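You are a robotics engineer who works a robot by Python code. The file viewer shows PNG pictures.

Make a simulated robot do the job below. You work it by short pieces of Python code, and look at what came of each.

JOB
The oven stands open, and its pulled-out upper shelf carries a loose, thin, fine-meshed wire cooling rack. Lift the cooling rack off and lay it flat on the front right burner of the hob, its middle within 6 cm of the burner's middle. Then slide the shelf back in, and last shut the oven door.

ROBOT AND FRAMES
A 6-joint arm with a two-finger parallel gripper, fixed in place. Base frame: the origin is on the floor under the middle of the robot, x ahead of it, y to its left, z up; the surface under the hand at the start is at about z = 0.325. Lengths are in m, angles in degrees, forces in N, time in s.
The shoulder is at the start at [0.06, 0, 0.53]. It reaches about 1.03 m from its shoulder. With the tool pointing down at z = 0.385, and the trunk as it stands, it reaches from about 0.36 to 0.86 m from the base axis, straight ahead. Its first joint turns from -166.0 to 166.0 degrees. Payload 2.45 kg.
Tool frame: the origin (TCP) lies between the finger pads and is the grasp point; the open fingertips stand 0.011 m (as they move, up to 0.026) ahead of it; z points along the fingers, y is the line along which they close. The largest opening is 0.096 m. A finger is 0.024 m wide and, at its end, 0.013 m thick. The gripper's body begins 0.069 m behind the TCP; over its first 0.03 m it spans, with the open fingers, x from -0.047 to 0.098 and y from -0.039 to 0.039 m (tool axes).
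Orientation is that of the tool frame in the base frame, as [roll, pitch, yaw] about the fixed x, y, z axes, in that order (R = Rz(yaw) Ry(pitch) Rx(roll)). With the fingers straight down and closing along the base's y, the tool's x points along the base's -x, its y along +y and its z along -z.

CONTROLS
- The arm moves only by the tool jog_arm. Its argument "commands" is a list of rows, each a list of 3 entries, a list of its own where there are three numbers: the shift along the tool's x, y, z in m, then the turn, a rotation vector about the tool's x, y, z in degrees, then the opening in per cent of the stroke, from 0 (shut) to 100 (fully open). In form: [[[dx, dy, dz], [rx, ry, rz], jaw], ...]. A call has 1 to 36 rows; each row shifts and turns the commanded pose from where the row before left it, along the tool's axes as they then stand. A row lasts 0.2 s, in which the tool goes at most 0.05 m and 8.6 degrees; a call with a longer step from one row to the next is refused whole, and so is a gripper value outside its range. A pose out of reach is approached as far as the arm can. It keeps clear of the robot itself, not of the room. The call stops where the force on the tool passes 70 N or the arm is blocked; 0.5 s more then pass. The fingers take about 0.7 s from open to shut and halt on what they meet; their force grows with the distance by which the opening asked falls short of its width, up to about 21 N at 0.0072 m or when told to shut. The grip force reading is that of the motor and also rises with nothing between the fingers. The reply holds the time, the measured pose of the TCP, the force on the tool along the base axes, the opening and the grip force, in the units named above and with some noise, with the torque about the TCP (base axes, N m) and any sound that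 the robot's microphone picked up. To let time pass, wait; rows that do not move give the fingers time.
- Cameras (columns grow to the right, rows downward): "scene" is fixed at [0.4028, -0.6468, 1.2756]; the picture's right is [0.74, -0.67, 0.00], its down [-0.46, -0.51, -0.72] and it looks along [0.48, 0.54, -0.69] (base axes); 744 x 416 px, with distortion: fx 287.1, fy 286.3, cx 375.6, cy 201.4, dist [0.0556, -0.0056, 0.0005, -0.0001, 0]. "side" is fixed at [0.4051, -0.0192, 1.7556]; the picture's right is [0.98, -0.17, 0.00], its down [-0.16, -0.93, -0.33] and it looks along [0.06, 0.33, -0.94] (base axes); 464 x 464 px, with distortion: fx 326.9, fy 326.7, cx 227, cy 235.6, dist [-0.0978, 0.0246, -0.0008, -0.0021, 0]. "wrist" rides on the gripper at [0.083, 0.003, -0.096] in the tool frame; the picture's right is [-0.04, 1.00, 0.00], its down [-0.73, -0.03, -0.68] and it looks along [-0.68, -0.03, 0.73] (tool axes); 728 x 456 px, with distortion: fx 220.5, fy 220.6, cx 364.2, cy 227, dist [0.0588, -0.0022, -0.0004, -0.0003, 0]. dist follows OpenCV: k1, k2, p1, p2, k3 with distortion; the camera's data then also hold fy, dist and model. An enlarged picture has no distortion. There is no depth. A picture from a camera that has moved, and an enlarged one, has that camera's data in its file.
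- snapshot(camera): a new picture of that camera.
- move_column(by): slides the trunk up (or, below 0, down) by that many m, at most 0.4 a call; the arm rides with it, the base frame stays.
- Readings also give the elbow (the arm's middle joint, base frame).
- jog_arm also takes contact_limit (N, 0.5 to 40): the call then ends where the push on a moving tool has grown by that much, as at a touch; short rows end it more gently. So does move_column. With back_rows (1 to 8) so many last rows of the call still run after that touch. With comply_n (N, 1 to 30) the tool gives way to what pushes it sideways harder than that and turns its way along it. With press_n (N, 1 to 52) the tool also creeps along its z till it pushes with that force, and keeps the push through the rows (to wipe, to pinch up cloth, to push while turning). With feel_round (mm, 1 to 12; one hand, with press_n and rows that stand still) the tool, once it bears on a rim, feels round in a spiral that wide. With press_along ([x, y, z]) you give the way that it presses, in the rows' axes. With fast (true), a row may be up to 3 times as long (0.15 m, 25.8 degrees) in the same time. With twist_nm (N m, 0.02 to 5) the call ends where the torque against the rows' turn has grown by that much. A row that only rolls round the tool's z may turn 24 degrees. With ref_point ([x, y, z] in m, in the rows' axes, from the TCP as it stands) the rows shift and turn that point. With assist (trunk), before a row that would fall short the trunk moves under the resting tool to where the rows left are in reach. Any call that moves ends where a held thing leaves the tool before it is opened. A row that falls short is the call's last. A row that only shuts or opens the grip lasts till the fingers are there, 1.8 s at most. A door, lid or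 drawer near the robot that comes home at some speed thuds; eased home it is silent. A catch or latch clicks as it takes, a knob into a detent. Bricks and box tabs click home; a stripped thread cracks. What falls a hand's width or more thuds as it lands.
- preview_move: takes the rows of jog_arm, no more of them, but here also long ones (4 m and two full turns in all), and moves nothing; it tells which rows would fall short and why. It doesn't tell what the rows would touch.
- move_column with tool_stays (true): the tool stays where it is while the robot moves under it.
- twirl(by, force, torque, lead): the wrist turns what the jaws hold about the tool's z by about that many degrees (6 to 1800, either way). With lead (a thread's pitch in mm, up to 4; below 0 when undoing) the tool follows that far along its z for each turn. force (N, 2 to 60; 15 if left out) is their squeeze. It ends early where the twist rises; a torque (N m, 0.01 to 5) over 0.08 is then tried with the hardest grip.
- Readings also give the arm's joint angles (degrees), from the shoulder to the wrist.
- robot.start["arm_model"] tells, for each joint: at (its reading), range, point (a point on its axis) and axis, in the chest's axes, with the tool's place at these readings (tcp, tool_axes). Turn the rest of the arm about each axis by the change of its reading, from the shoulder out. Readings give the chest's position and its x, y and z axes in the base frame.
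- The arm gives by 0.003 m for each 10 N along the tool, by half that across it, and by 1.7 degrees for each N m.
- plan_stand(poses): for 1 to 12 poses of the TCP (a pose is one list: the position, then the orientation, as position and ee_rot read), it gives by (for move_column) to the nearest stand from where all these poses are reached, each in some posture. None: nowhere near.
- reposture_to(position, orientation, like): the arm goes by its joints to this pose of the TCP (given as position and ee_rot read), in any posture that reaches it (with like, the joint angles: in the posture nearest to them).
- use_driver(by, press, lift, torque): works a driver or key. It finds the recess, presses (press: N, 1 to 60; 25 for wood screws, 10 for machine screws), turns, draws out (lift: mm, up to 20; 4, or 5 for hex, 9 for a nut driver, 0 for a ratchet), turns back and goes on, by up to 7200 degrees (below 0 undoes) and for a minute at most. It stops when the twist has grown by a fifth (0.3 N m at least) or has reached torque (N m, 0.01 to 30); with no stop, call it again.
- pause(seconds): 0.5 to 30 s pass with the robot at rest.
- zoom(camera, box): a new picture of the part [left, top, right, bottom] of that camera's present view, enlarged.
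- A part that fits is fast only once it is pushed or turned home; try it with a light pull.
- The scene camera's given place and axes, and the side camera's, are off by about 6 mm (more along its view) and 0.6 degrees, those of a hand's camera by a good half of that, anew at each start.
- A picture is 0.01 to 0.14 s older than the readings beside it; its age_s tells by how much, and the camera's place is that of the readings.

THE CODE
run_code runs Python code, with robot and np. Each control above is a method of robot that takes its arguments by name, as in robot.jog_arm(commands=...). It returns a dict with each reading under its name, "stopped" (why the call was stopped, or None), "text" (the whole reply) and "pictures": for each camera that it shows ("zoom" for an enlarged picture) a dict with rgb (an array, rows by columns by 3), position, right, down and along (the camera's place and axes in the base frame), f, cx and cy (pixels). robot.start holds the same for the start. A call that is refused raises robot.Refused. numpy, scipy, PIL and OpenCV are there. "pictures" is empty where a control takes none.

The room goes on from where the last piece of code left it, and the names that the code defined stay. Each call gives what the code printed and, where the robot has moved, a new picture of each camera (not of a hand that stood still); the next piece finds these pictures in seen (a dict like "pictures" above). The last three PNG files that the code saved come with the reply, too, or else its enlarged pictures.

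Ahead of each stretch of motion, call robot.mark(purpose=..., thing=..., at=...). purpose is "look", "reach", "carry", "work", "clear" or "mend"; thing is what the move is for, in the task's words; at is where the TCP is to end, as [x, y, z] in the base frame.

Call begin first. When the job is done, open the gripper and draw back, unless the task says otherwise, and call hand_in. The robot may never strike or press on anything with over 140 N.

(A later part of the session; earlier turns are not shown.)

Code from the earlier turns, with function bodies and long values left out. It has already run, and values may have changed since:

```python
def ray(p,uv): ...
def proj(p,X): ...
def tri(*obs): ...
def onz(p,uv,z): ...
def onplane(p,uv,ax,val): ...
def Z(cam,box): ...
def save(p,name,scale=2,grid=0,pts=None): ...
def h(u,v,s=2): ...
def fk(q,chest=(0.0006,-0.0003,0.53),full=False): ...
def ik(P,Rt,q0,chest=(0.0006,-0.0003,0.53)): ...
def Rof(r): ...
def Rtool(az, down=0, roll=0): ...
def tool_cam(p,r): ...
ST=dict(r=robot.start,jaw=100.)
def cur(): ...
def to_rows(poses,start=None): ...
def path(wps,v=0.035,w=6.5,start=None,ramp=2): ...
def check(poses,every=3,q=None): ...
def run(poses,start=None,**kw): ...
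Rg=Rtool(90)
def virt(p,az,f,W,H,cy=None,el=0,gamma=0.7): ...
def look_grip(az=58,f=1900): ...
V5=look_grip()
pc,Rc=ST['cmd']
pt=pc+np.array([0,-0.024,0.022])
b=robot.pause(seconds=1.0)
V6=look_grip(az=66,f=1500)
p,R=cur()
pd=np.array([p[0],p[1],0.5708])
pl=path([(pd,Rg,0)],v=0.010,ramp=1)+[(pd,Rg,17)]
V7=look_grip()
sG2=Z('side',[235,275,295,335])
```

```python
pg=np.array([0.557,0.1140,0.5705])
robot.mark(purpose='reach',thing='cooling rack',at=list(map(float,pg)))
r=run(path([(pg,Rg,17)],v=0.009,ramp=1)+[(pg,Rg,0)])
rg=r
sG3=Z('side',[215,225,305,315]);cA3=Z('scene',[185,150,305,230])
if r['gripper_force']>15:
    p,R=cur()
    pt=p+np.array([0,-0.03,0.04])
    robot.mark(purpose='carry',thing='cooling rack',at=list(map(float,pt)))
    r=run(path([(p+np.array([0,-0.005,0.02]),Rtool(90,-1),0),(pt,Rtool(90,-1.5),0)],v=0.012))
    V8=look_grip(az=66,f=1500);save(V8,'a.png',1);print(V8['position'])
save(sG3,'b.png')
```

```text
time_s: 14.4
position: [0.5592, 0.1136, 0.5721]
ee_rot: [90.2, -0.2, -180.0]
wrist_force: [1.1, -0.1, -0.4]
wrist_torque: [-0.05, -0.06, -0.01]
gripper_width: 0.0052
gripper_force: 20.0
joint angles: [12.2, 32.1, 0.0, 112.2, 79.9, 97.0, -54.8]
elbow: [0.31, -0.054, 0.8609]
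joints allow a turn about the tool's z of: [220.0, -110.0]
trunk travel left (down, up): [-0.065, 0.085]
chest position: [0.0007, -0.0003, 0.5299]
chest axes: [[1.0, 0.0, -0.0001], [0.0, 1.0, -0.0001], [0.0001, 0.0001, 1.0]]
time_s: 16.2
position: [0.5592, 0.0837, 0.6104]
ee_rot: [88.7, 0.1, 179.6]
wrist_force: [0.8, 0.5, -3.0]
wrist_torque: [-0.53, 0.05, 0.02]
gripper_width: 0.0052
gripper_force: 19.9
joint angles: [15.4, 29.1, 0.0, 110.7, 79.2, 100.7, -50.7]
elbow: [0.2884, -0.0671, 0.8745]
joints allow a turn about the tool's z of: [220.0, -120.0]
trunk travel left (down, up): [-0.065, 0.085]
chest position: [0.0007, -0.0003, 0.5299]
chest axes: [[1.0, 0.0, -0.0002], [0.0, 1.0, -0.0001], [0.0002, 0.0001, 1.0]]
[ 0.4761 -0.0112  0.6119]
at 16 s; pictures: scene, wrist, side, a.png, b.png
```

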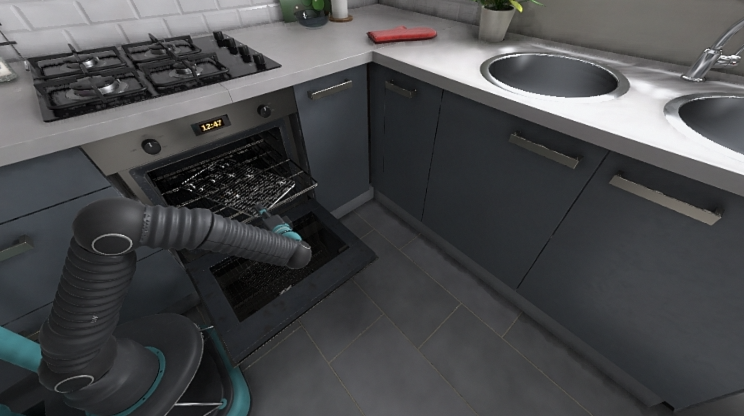

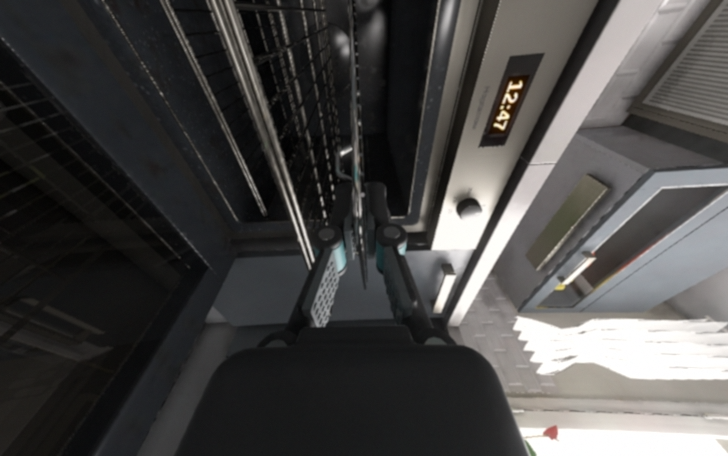

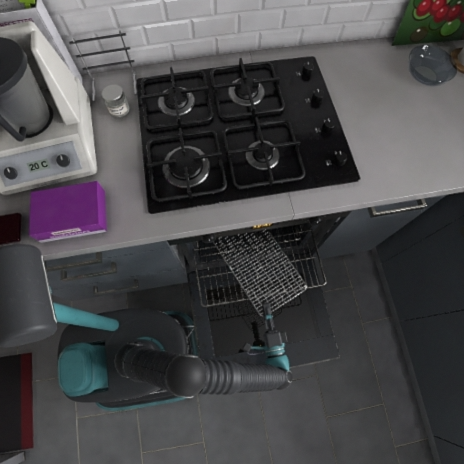

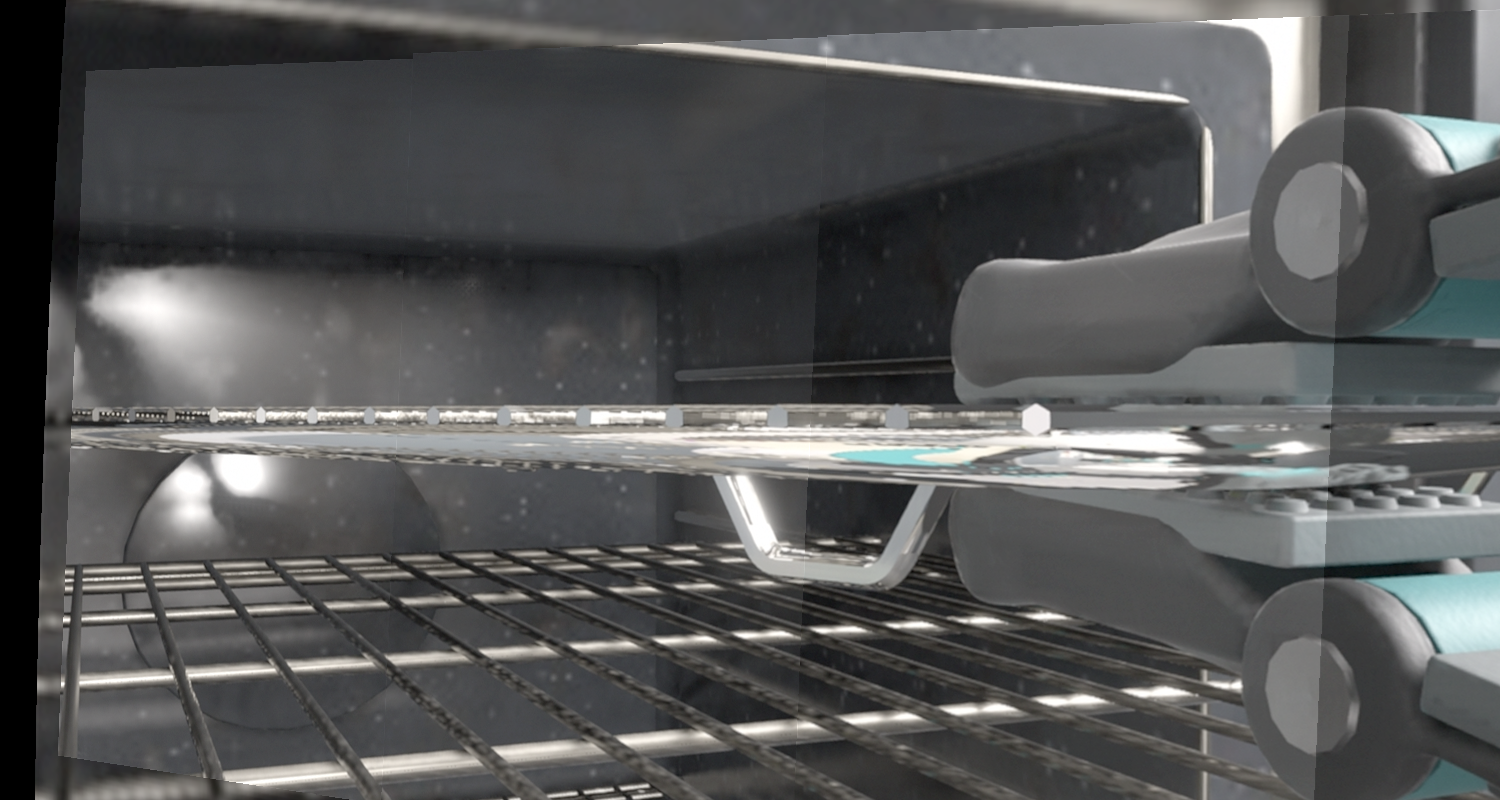

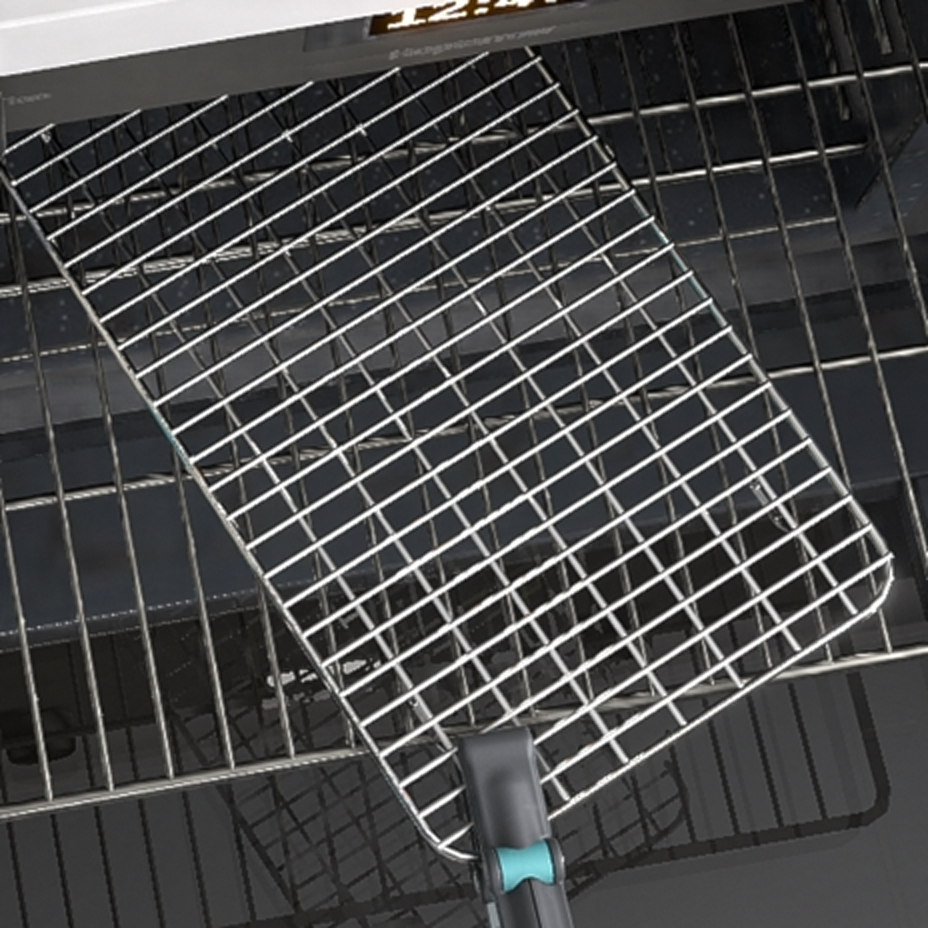

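```python
L=onz(sG3,h(441,846),0.569);Rr=onz(sG3,h(891,554),0.569)
v=(Rr-L)/np.linalg.norm(Rr-L);u=np.array([-v[1],v[0],0]);C=(L+Rr)/2+0.1637*u
print(L,Rr,np.degrees(np.arctan2(v[1],v[0])),C)
pG=np.array(rg['position']);RG=Rof(rg)
Ct=RG.T@(C-pG);Ct[1]=0;ut=RG.T@u;vt=RG.T@v;ut[1]=vt[1]=0
corn=np.array([Ct+a*0.1*vt+b*0.179*ut for a in(-1,1) for b in(-1,1)])
print(Ct,corn)
B=np.array([0.6077,0.5135,0.952])
azp=90-np.degrees(np.arctan2(v[1],v[0]))
Rp=Rtool(azp,-1.5)
pp=B-Rtool(azp)@Ct;print(azp,pp)
wps=[(np.array([0.545,-0.055,0.635]),Rtool(77,-1.5),0),
     (np.array([0.535,-0.095,0.72]),Rtool(69,-1.5),0),
     (np.array([pp[0],-0.09,0.92]),Rp,0),
     (np.array([pp[0],-0.01,1.01]),Rp,0),
     (np.array([pp[0],0.25,1.01]),Rp,0),
     (np.array([pp[0],pp[1],0.992]),Rp,0)]
pl=path(wps,v=0.031,w=4,ramp=3);print(len(pl))
check(pl)
for P,R,j in pl:
    c=corn@R.T+P;print(P.round(3),'ymax %.3f xmax %.3f z %.3f'%(c[:,1].max(),c[:,0].max(),c[:,2].min()))
print(robot.preview_move(commands=to_rows(pl))['text'])
```

```text
[0.5403 0.1055 0.569 ] [0.7217 0.1789 0.569 ] 22.05388035635011 [0.5695 0.2939 0.569 ]
[-0.0104  0.      0.1803] [[ 0.0151  0.     -0.0231]
 [ 0.1495  0.      0.3087]
 [-0.1702  0.      0.052 ]
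 [-0.0358  0.      0.3838]]
67.9461196436499 [0.5304 0.3503 0.952 ]
33
0 [0.558 0.074 0.61 ] [ 17.  29.   0. 111.  79. 101. -51.] 0.0 elbow [ 0.29 -0.07  0.87] wrist [ 0.55 -0.15  0.61]
3 [ 0.552 -0.004  0.618] [ 26.  28.   0. 111.  77. 103. -50.] 0.0 elbow [ 0.27 -0.1   0.88] wrist [ 0.52 -0.22  0.61]
6 [ 0.542 -0.071  0.651] [ 34.  25.   0. 111.  78. 104. -47.] 0.0 elbow [ 0.24 -0.12  0.89] wrist [ 0.48 -0.28  0.64]
9 [ 0.534 -0.095  0.743] [ 37.  16.   0. 108.  82. 104. -35.] 0.0 elbow [ 0.18 -0.09  0.92] wrist [ 0.45 -0.3   0.74]
12 [ 0.531 -0.093  0.839] [ 38.  11.   0. 100.  86. 105. -21.] 0.0 elbow [ 0.15 -0.07  0.93] wrist [ 0.45 -0.3   0.83]
15 [ 0.53  -0.089  0.927] [ 37.   8.   0.  90.  89. 105.  -8.] 0.0 elbow [ 0.14 -0.06  0.94] wrist [ 0.45 -0.29  0.92]
18 [ 0.53  -0.027  1.005] [31.  4.  0. 83. 92. 99.  3.] 0.0 elbow [ 0.12 -0.04  0.94] wrist [ 0.45 -0.23  1.  ]
21 [0.53  0.053 1.01 ] [21. -1.  0. 88. 91. 89.  3.] 0.0 elbow [ 0.09 -0.01  0.95] wrist [ 0.45 -0.15  1.  ]
24 [0.53  0.148 1.01 ] [ 8. -4.  0. 92. 91. 76.  2.] 0.0 elbow [ 0.07 -0.    0.95] wrist [ 0.45 -0.06  1.  ]
27 [0.53  0.245 1.01 ] [-6. -5.  0. 92. 90. 62.  2.] 0.0 elbow [0.07 0.   0.95] wrist [0.45 0.04 1.  ]
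30 [0.53  0.328 0.997] [-18.  -2.   0.  92.  91.  50.  -0.] 0.0 elbow [0.08 0.01 0.95] wrist [0.45 0.12 0.99]
32 [0.53  0.35  0.992] [-21.  -2.   0.  92.  92.  47.  -2.] 0.0 elbow [0.09 0.01 0.95] wrist [0.45 0.14 0.99]
[0.558 0.074 0.61 ] ymax 0.457 xmax 0.730 z 0.610
[0.557 0.055 0.611] ymax 0.436 xmax 0.729 z 0.611
[0.555 0.028 0.613] ymax 0.407 xmax 0.728 z 0.613
[ 0.552 -0.004  0.618] ymax 0.372 xmax 0.727 z 0.618
[ 0.549 -0.031  0.625] ymax 0.340 xmax 0.725 z 0.625
[ 0.545 -0.053  0.634] ymax 0.314 xmax 0.723 z 0.633
[ 0.542 -0.071  0.651] ymax 0.290 xmax 0.720 z 0.650
[ 0.538 -0.086  0.681] ymax 0.268 xmax 0.716 z 0.680
[ 0.535 -0.095  0.714] ymax 0.252 xmax 0.713 z 0.713
[ 0.534 -0.095  0.743] ymax 0.250 xmax 0.712 z 0.743
[ 0.533 -0.095  0.775] ymax 0.250 xmax 0.710 z 0.774
[ 0.532 -0.094  0.807] ymax 0.250 xmax 0.710 z 0.806
[ 0.531 -0.093  0.839] ymax 0.250 xmax 0.709 z 0.839
[ 0.531 -0.092  0.87 ] ymax 0.251 xmax 0.708 z 0.870
[ 0.53  -0.091  0.9  ] ymax 0.251 xmax 0.708 z 0.899
[ 0.53  -0.089  0.927] ymax 0.253 xmax 0.708 z 0.926
[ 0.53  -0.076  0.957] ymax 0.266 xmax 0.708 z 0.956
[ 0.53  -0.054  0.985] ymax 0.288 xmax 0.708 z 0.985
[ 0.53  -0.027  1.005] ymax 0.315 xmax 0.708 z 1.005
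[ 0.53  -0.002  1.01 ] ymax 0.340 xmax 0.708 z 1.009
[0.53  0.024 1.01 ] ymax 0.366 xmax 0.708 z 1.009
[0.53  0.053 1.01 ] ymax 0.395 xmax 0.708 z 1.009
[0.53  0.084 1.01 ] ymax 0.426 xmax 0.708 z 1.009
[0.53  0.116 1.01 ] ymax 0.458 xmax 0.708 z 1.009
[0.53  0.148 1.01 ] ymax 0.490 xmax 0.708 z 1.009
[0.53  0.181 1.01 ] ymax 0.523 xmax 0.708 z 1.009
[0.53  0.213 1.01 ] ymax 0.556 xmax 0.708 z 1.009
[0.53  0.245 1.01 ] ymax 0.587 xmax 0.708 z 1.009
[0.53  0.275 1.008] ymax 0.617 xmax 0.708 z 1.008
[0.53  0.305 1.003] ymax 0.647 xmax 0.708 z 1.002
[0.53  0.328 0.997] ymax 0.670 xmax 0.708 z 0.997
[0.53  0.343 0.994] ymax 0.685 xmax 0.708 z 0.993
[0.53  0.35  0.992] ymax 0.692 xmax 0.708 z 0.991
every row is in reach
at 16 s; pictures: scene, wrist, side
```

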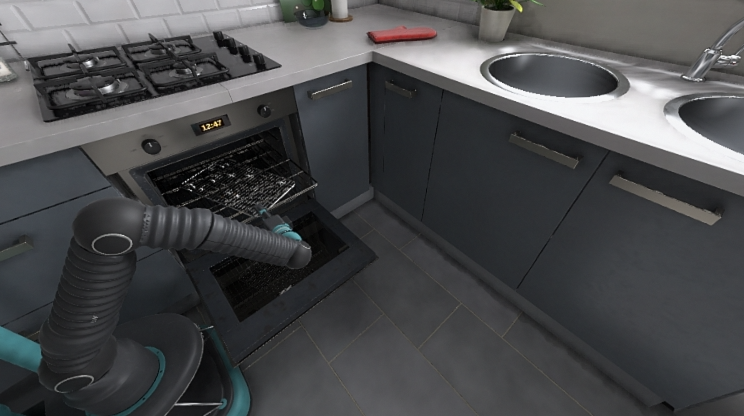

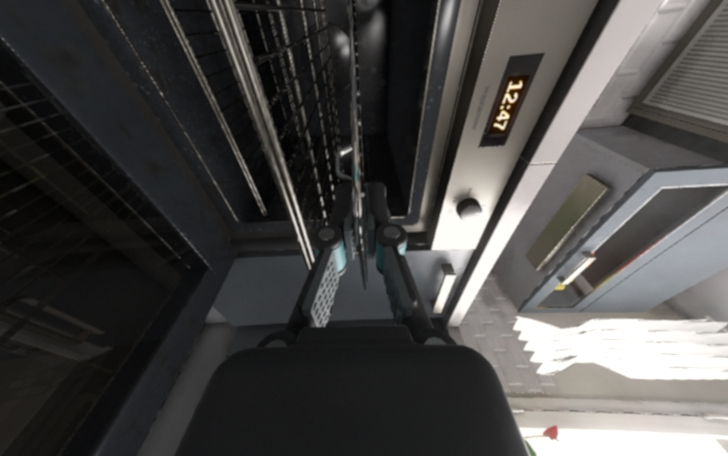

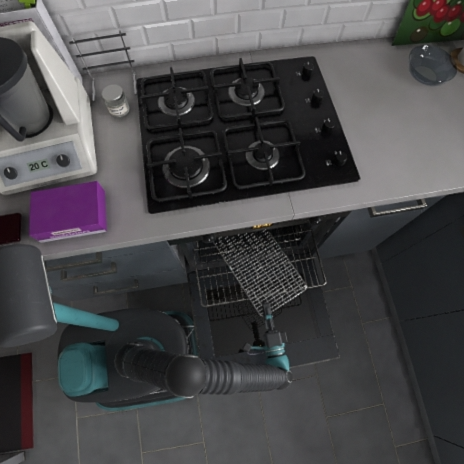

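```python
robot.mark(purpose='carry',thing='cooling rack',at=[float(pp[0]),float(pp[1]),0.992])
r=run(pl)
V9=look_grip(az=55,f=1400);save(V9,'a.png',1);print(V9['position'])
sH2=Z('side',[180,65,350,235]);cH2=Z('scene',[110,30,260,115]);save(sH2,'b.png');save(cH2,'c.png')
```

```text
time_s: 23.3
position: [0.5277, 0.3489, 0.9919]
ee_rot: [88.3, -0.5, 158.2]
wrist_force: [0.0, -0.1, -2.5]
wrist_torque: [-0.53, 0.21, 0.0]
gripper_width: 0.0052
gripper_force: 20.5
joint angles: [-20.3, -1.9, 0.0, 92.1, 92.5, 47.9, -1.5]
elbow: [0.0839, 0.0078, 0.9485]
joints allow a turn about the tool's z of: [170.0, -170.0]
trunk travel left (down, up): [-0.065, 0.085]
chest position: [0.0007, -0.0002, 0.5299]
chest axes: [[1.0, 0.0, -0.0002], [0.0, 1.0, -0.0003], [0.0002, 0.0003, 1.0]]
[0.4155 0.2894 0.9918]
at 23 s; pictures: scene, wrist, side, a.png, b.png, c.png
```

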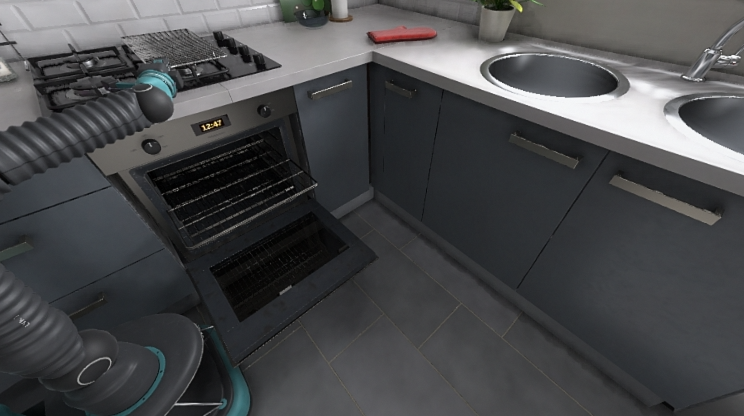

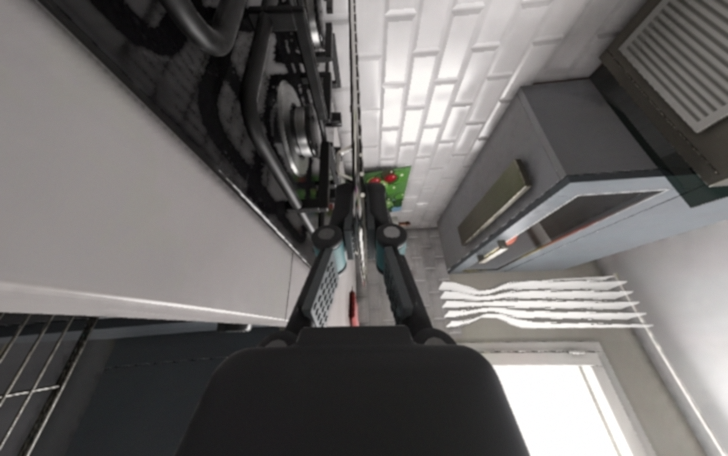

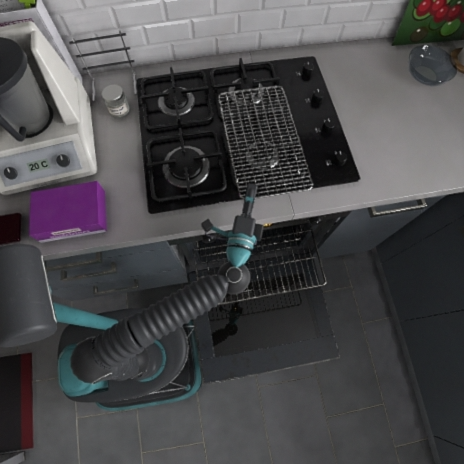

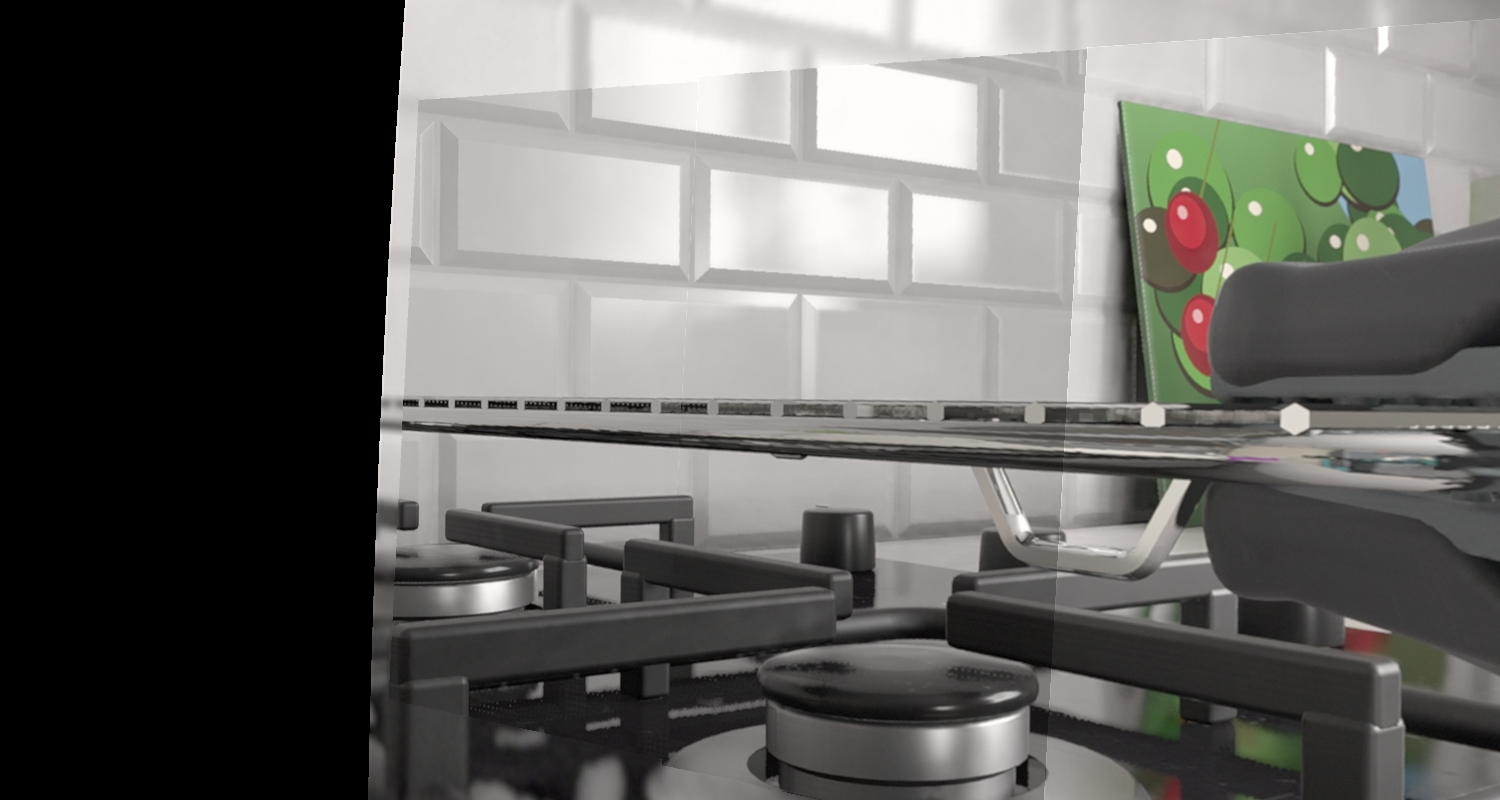

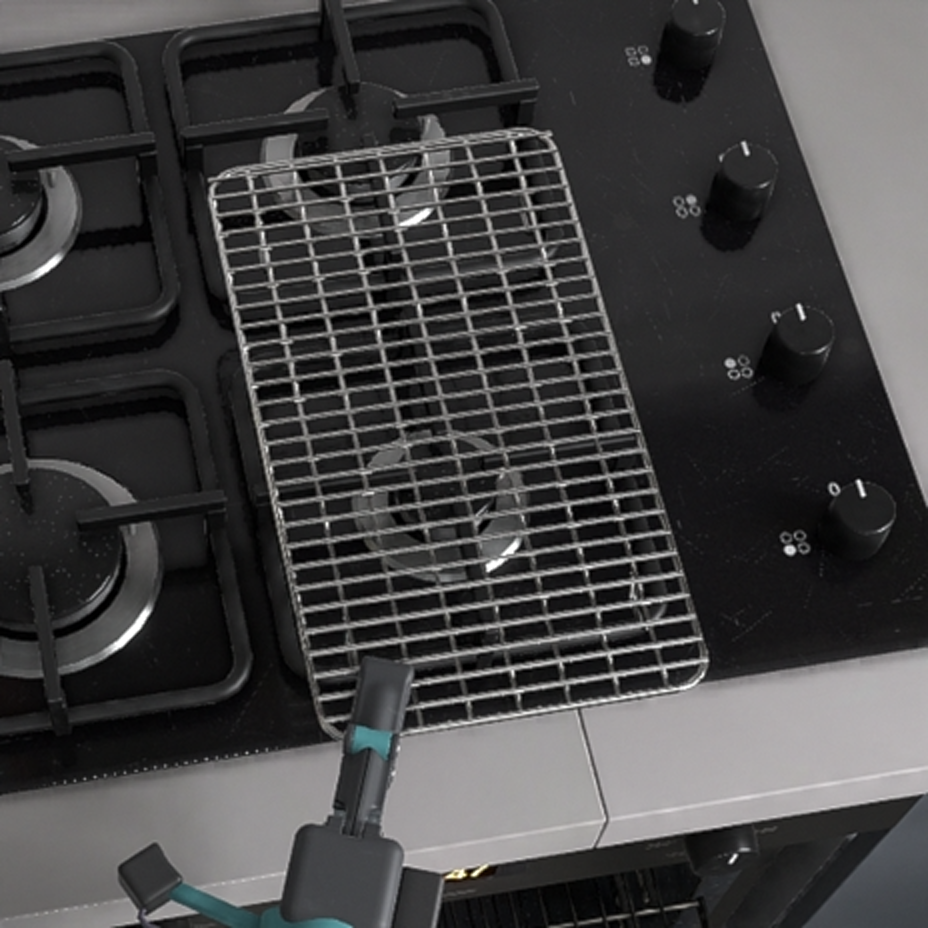

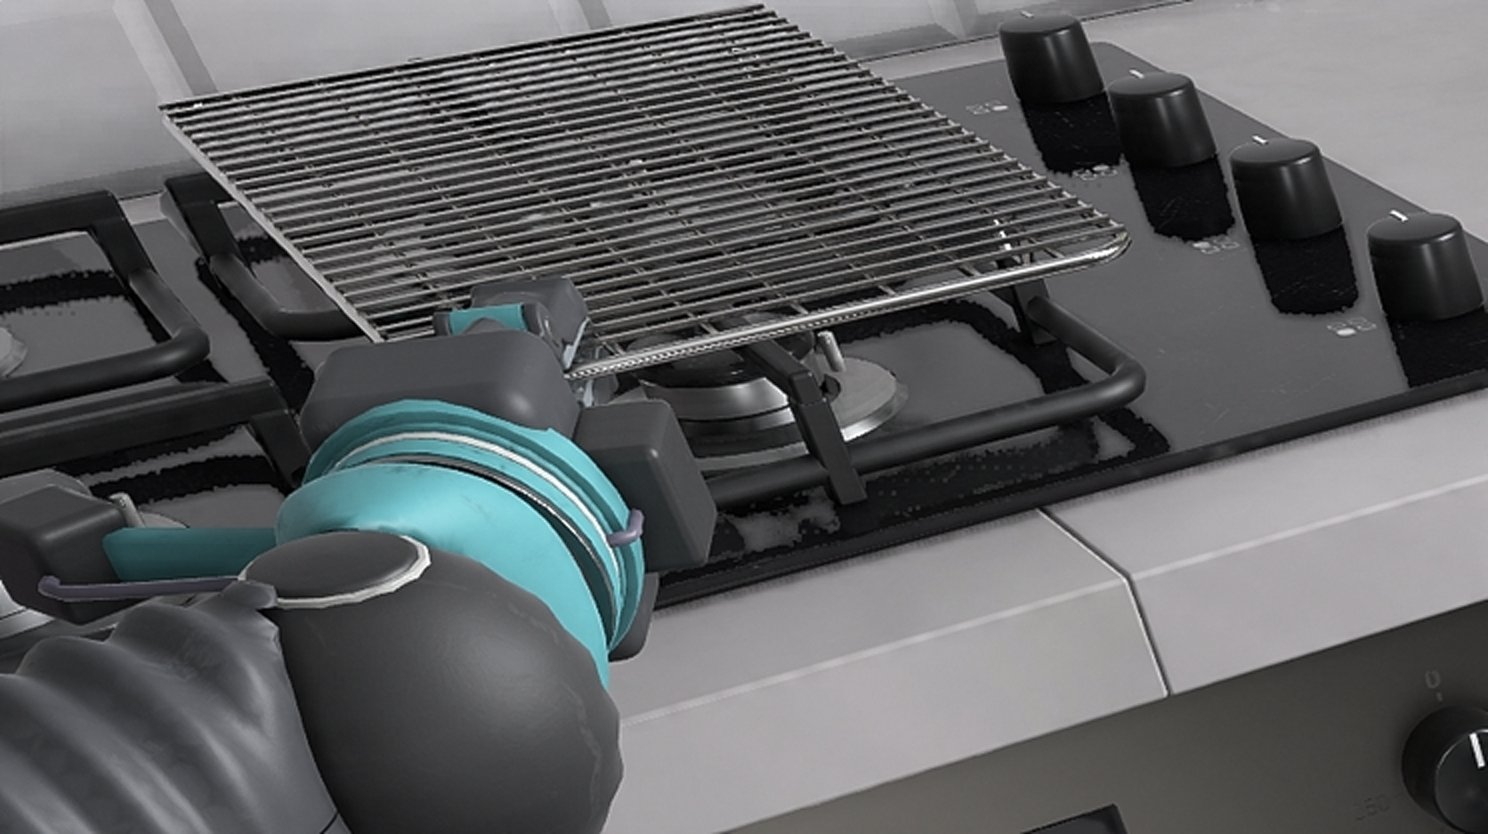

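```python
a,_=tri((sH2,h(210,182)),(cH2,h(162,105)));b_,_=tri((sH2,h(708,662)),(cH2,h(1126,229)));c_,_=tri((sH2,h(550,134)),(cH2,h(762,7)))
print(a,b_,c_,(a+b_)/2)
p,R=cur();d=B-(a+b_)/2;d[2]=0;d=np.clip(d,-.008,.008)
pt=np.array([p[0]+d[0],p[1]+d[1],0.9575])
robot.mark(purpose='carry',thing='cooling rack',at=list(map(float,pt)))
pl=path([(pt+[0,0,0.012],Rtool(azp,-1.3),0),(pt,Rtool(azp,-0.4),0)],v=0.005,ramp=1)
r=run(pl,contact_limit=3.0)
V9=look_grip(az=50,f=1400);save(V9,'a.png',1);print(V9['position'])
```

```text
[0.5049 0.6906 0.9913] [0.7013 0.3503 0.9893] [0.7003 0.6923 0.9898] [0.6031 0.5205 0.9903]
time_s: 25.6
position: [0.5341, 0.3415, 0.9603]
ee_rot: [88.9, 0.1, 158.1]
wrist_force: [-0.4, 0.3, -1.3]
wrist_torque: [0.01, 0.23, 0.03]
gripper_width: 0.0052
gripper_force: 20.0
joint angles: [-19.2, -1.7, 0.0, 96.4, 95.8, 49.2, -7.5]
elbow: [0.0873, 0.0081, 0.9474]
joints allow a turn about the tool's z of: [180.0, -160.0]
trunk travel left (down, up): [-0.065, 0.085]
chest position: [0.0006, -0.0002, 0.5299]
chest axes: [[1.0, 0.0, -0.0001], [0.0, 1.0, -0.0001], [0.0001, 0.0001, 1.0]]
[0.4202 0.2827 0.9608]
at 26 s; pictures: scene, wrist, side, a.png
```

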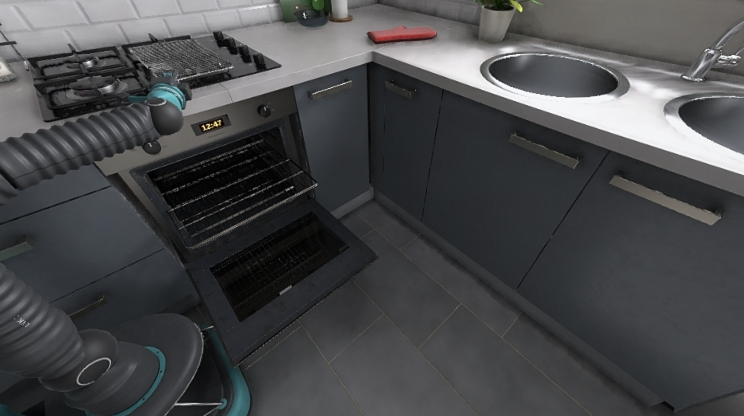

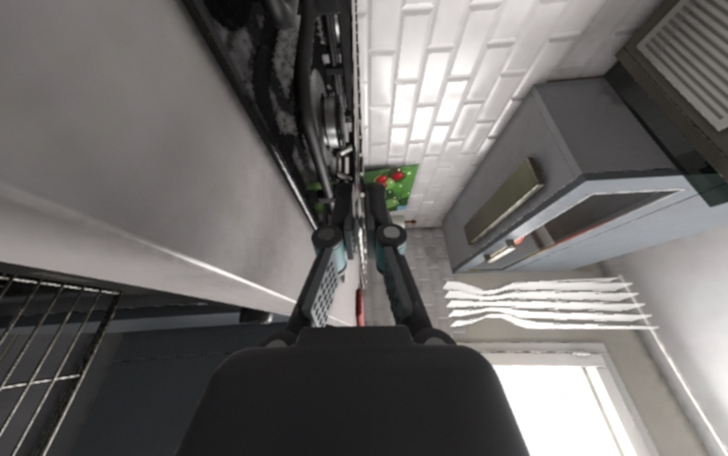

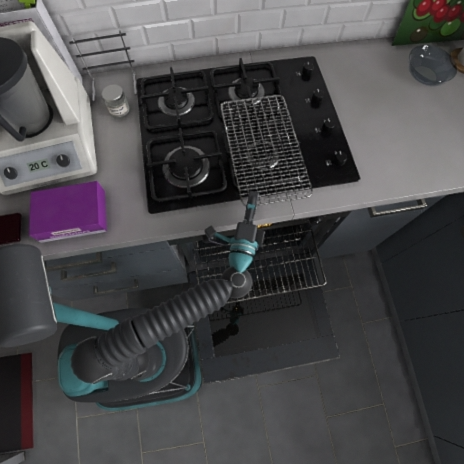

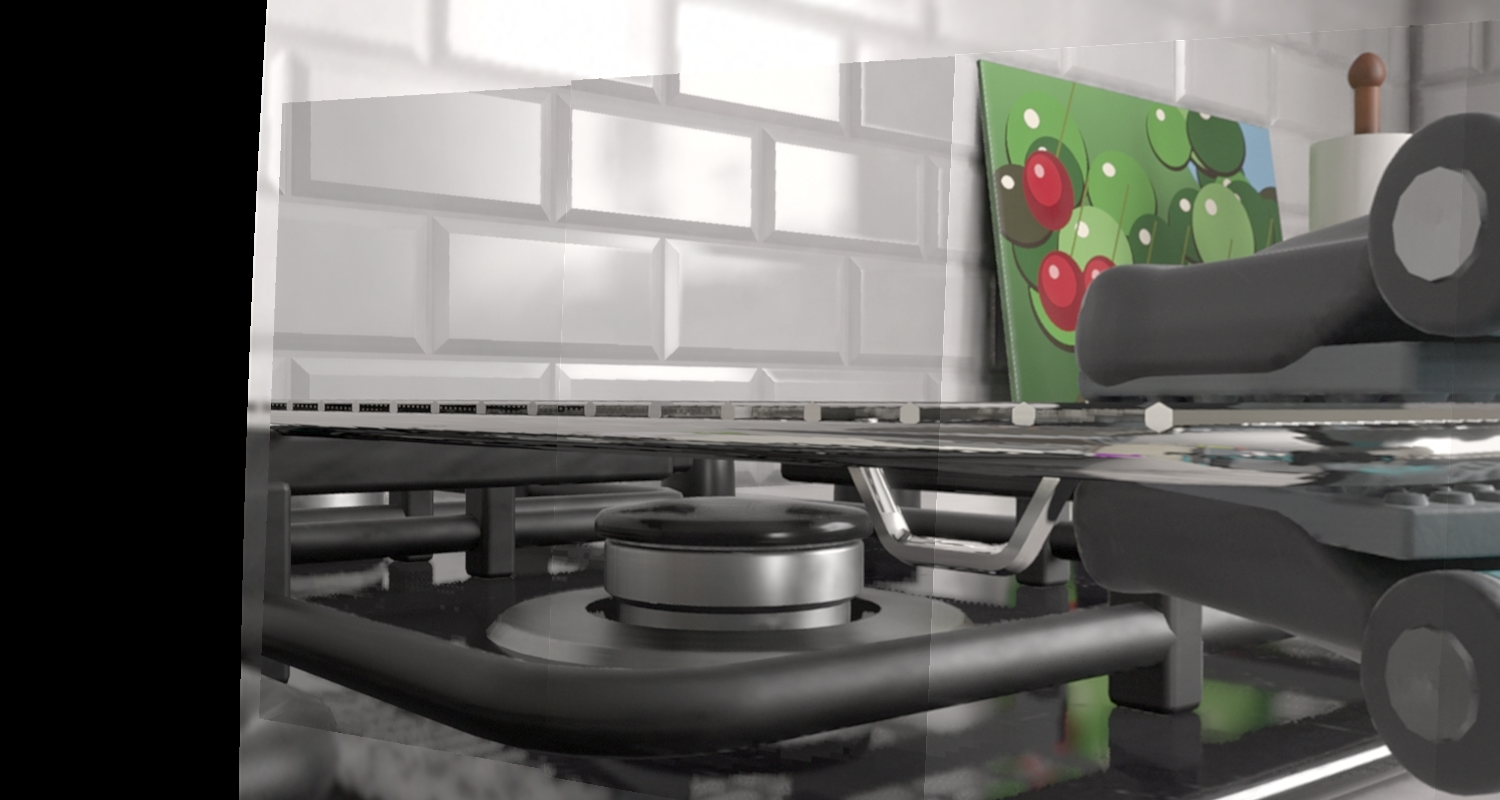

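```python
p,R=cur()
robot.mark(purpose='clear',thing='cooling rack',at=list(map(float,p-0.07*Rtool(azp)[:,2])))
p2=p+[0,0,-0.0015]
r=run([(p2,R,0),(p2,R,22)])
V9=look_grip(az=50,f=1400);save(V9,'a.png',1);print(V9['position'])
cJ=Z('scene',[140,120,330,260]);save(cJ,'b.png')
sJ=Z('side',[180,210,350,390]);save(sJ,'c.png')
```

```text
time_s: 26.5
position: [0.5331, 0.3429, 0.9588]
ee_rot: [89.4, 0.5, 158.1]
wrist_force: [0.2, -0.4, -0.6]
wrist_torque: [0.02, 0.01, -0.02]
gripper_width: 0.0209
gripper_force: 0.1
joint angles: [-19.2, -1.7, 0.0, 96.2, 94.7, 49.1, -6.9]
elbow: [0.0873, 0.0081, 0.9474]
joints allow a turn about the tool's z of: [180.0, -160.0]
trunk travel left (down, up): [-0.065, 0.085]
chest position: [0.0006, -0.0002, 0.5299]
chest axes: [[1.0, 0.0, 0.0], [0.0, 1.0, -0.0001], [0.0, 0.0001, 1.0]]
[0.4199 0.2843 0.9607]
at 27 s; pictures: scene, wrist, side, a.png, b.png, c.png
```

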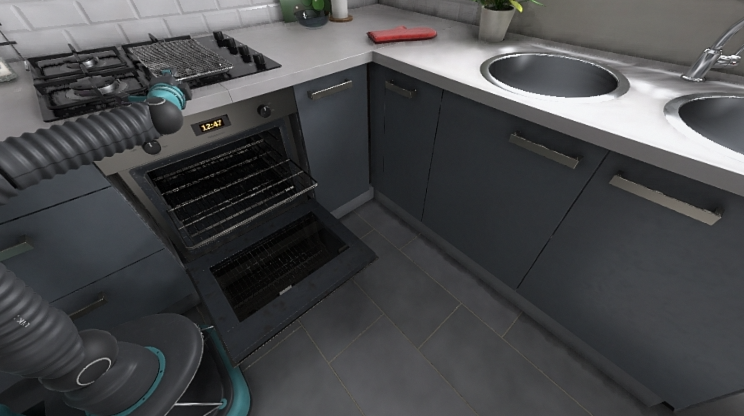

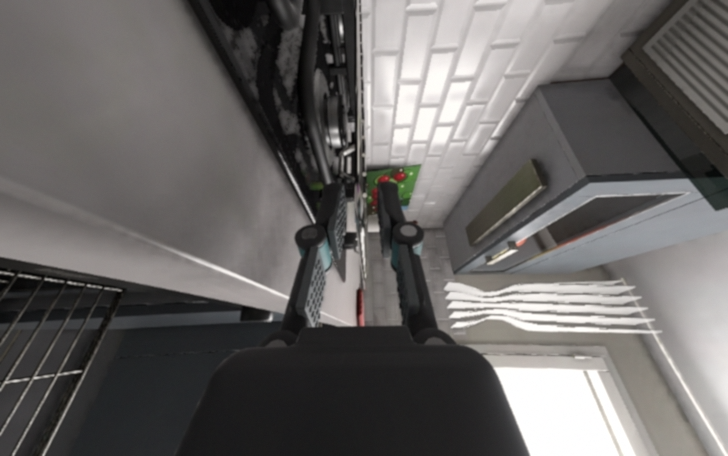

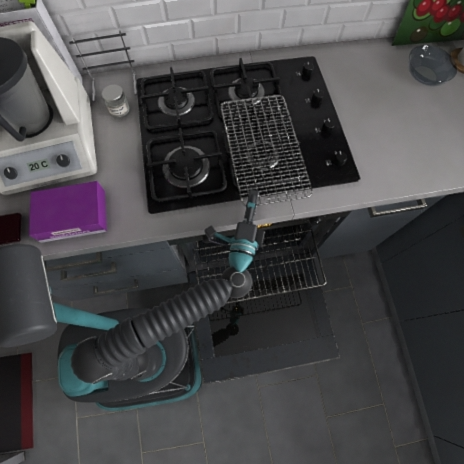

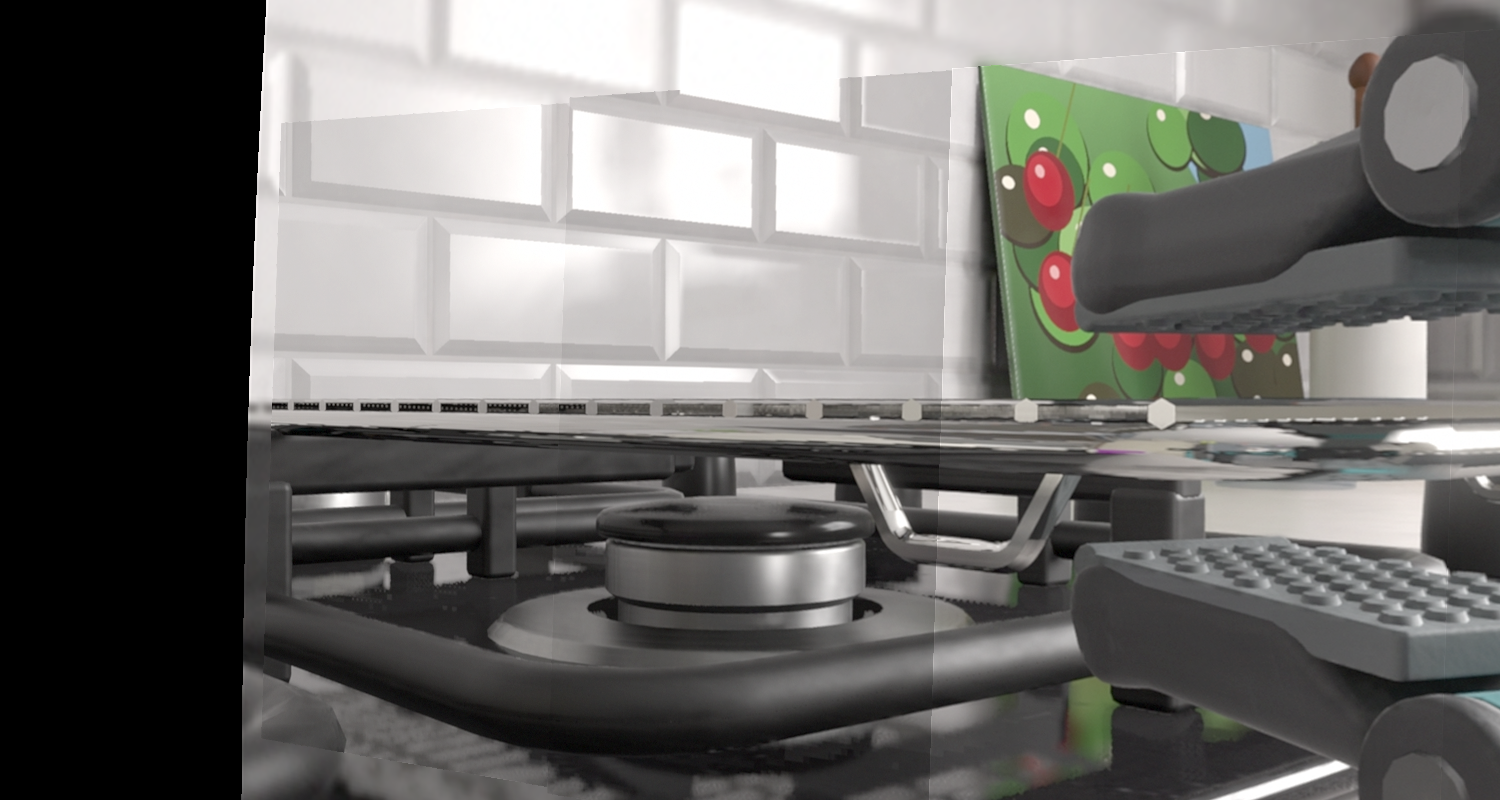

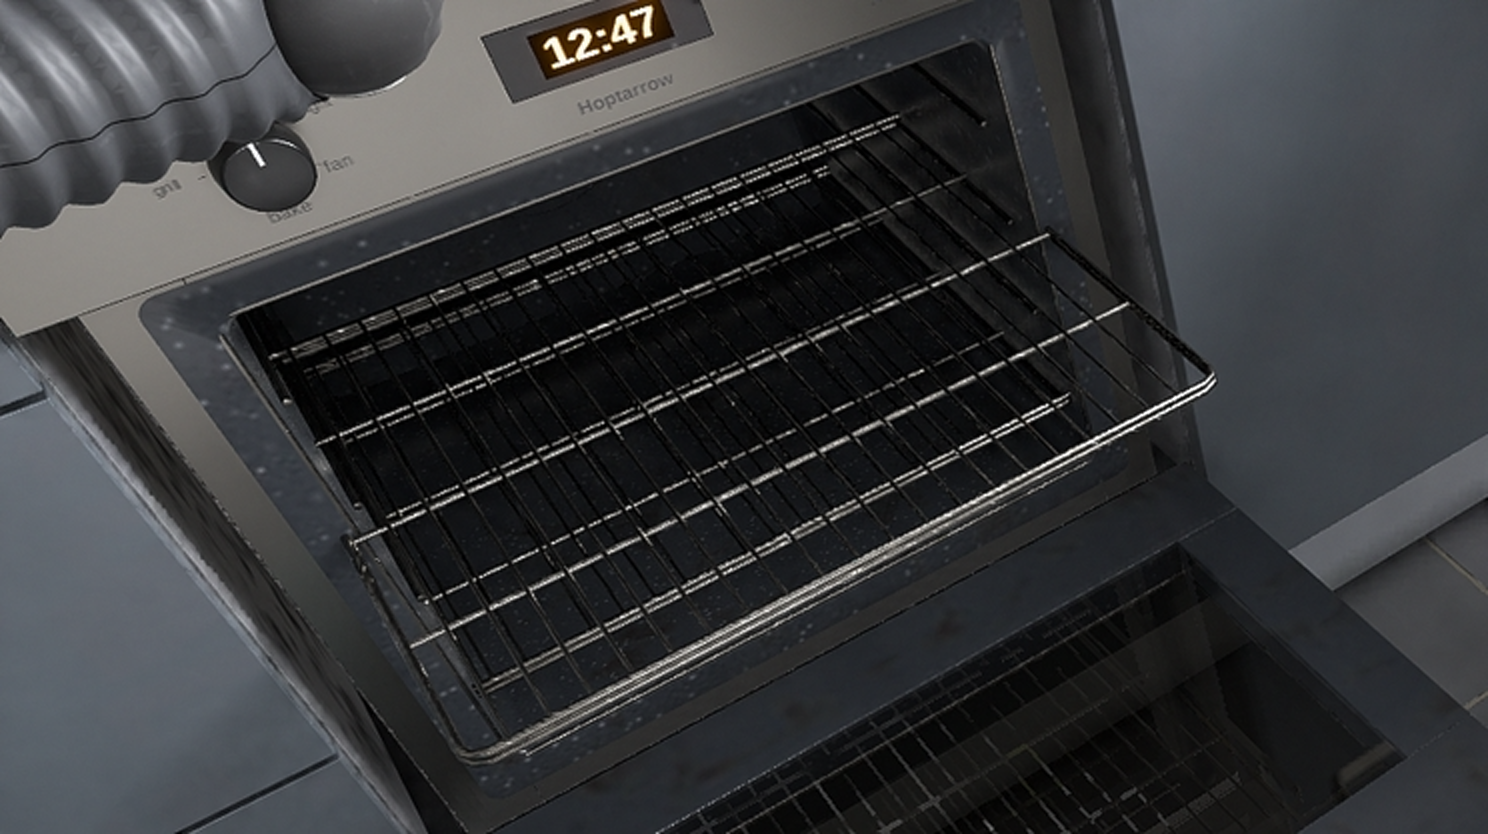

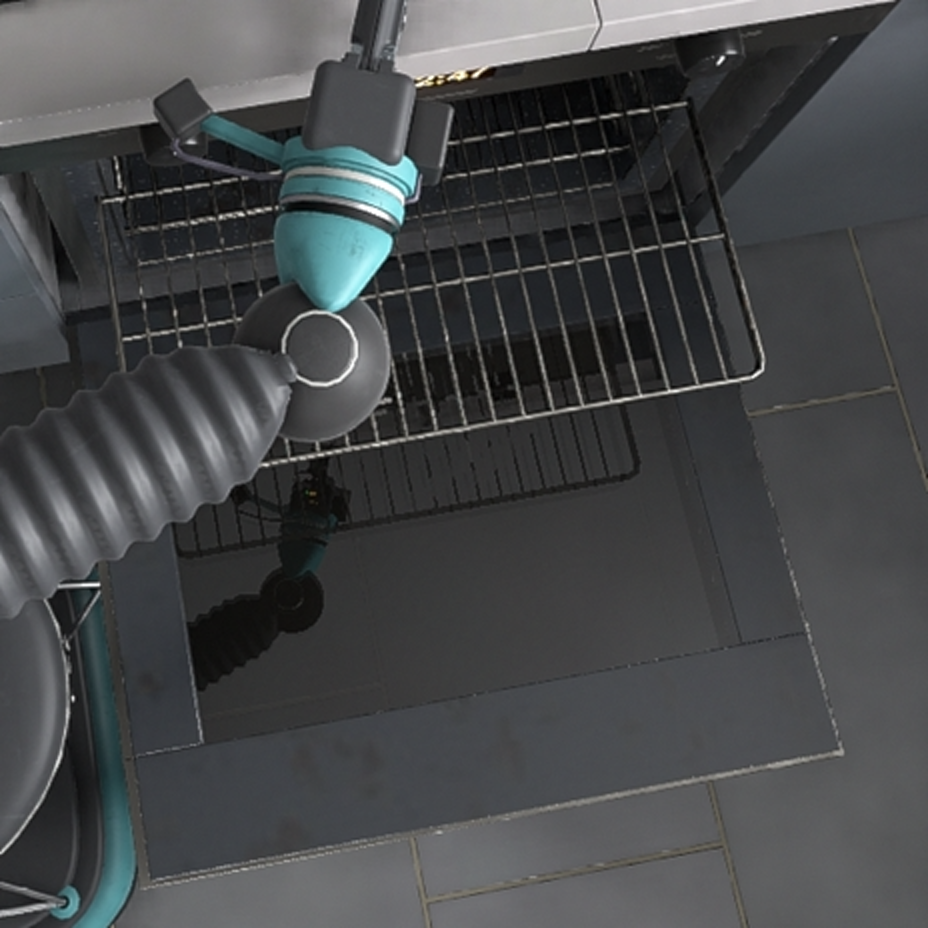

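```python
p,R=cur()
pb=p-0.085*Rtool(azp)[:,2]
robot.mark(purpose='clear',thing='cooling rack',at=list(map(float,pb)))
r=run(path([(pb,Rtool(azp),22)],v=0.035,ramp=1))
ps=np.array([0.575,0.103,0.5485])
pl=path([(np.array([0.515,0.17,0.88]),Rtool(74),10),(np.array([0.555,0.088,0.66]),Rtool(86),0),(np.array([0.572,0.085,0.57]),Rtool(90),0),(ps,Rg,0)],v=0.042,ramp=2)
check(pl)
pv=robot.preview_move(commands=to_rows(pl))['text'];print(pv)
if 'every row' in pv:
    robot.mark(purpose='reach',thing='shelf',at=list(map(float,ps)))
    r=run(pl)
    V10=look_grip();save(V10,'a.png',1);print(V10['position'])
    sH3=Z('side',[180,65,350,235]);cH3=Z('scene',[110,30,260,115]);save(sH3,'b.png');save(cH3,'c.png')
```

```text
time_s: 27.8
position: [0.5012, 0.2641, 0.9588]
ee_rot: [90.0, 0.3, 158.1]
wrist_force: [0.3, 0.5, 0.5]
wrist_torque: [0.01, 0.01, 0.03]
gripper_width: 0.0209
gripper_force: 0.0
joint angles: [-9.3, -8.8, 0.0, 103.0, 92.6, 58.9, -5.2]
elbow: [0.0373, -0.0046, 0.9467]
joints allow a turn about the tool's z of: [170.0, -160.0]
trunk travel left (down, up): [-0.065, 0.085]
chest position: [0.0006, -0.0002, 0.5299]
chest axes: [[1.0, 0.0, 0.0], [0.0, 1.0, -0.0001], [0.0, 0.0001, 1.0]]
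0 [0.502 0.252 0.951] [ -7.  -8.   0. 104.  93.  62.  -6.] 0.0 elbow [ 0.04 -0.    0.95] wrist [0.42 0.05 0.95]
3 [0.515 0.172 0.882] [  6.  -4.   0. 109.  93.  80. -16.] 0.0 elbow [ 0.07 -0.    0.95] wrist [ 0.45 -0.04  0.88]
6 [0.533 0.117 0.778] [ 13.   7.   0. 113.  88.  93. -30.] 0.0 elbow [ 0.15 -0.02  0.94] wrist [ 0.49 -0.1   0.78]
9 [0.555 0.088 0.661] [ 16.  22.   0. 112.  82.  98. -45.] 0.0 elbow [ 0.25 -0.05  0.9 ] wrist [ 0.54 -0.13  0.66]
12 [0.574 0.092 0.558] [ 14.  35.   0. 109.  78.  98. -55.] 0.0 elbow [ 0.32 -0.07  0.85] wrist [ 0.57 -0.13  0.56]
13 [0.575 0.103 0.548] [ 13.  36.   0. 109.  79.  97. -56.] 0.0 elbow [ 0.33 -0.06  0.84] wrist [ 0.58 -0.12  0.55]
every row is in reach
time_s: 31.2
position: [0.5697, 0.1015, 0.5478]
ee_rot: [90.0, -0.4, 179.6]
wrist_force: [0.2, 0.1, -0.2]
wrist_torque: [0.01, -0.02, -0.04]
gripper_width: 0.0
gripper_force: 17.4
joint angles: [13.3, 35.8, 0.0, 110.4, 79.3, 97.2, -56.4]
elbow: [0.3272, -0.0631, 0.8439]
joints allow a turn about the tool's z of: [220.0, -110.0]
trunk travel left (down, up): [-0.065, 0.085]
chest position: [0.0006, -0.0003, 0.5299]
chest axes: [[1.0, 0.0, -0.0001], [0.0, 1.0, 0.0], [0.0001, 0.0, 1.0]]
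[0.4873 0.0054 0.5512]
at 31 s; pictures: scene, wrist, side, a.png, b.png, c.png
```

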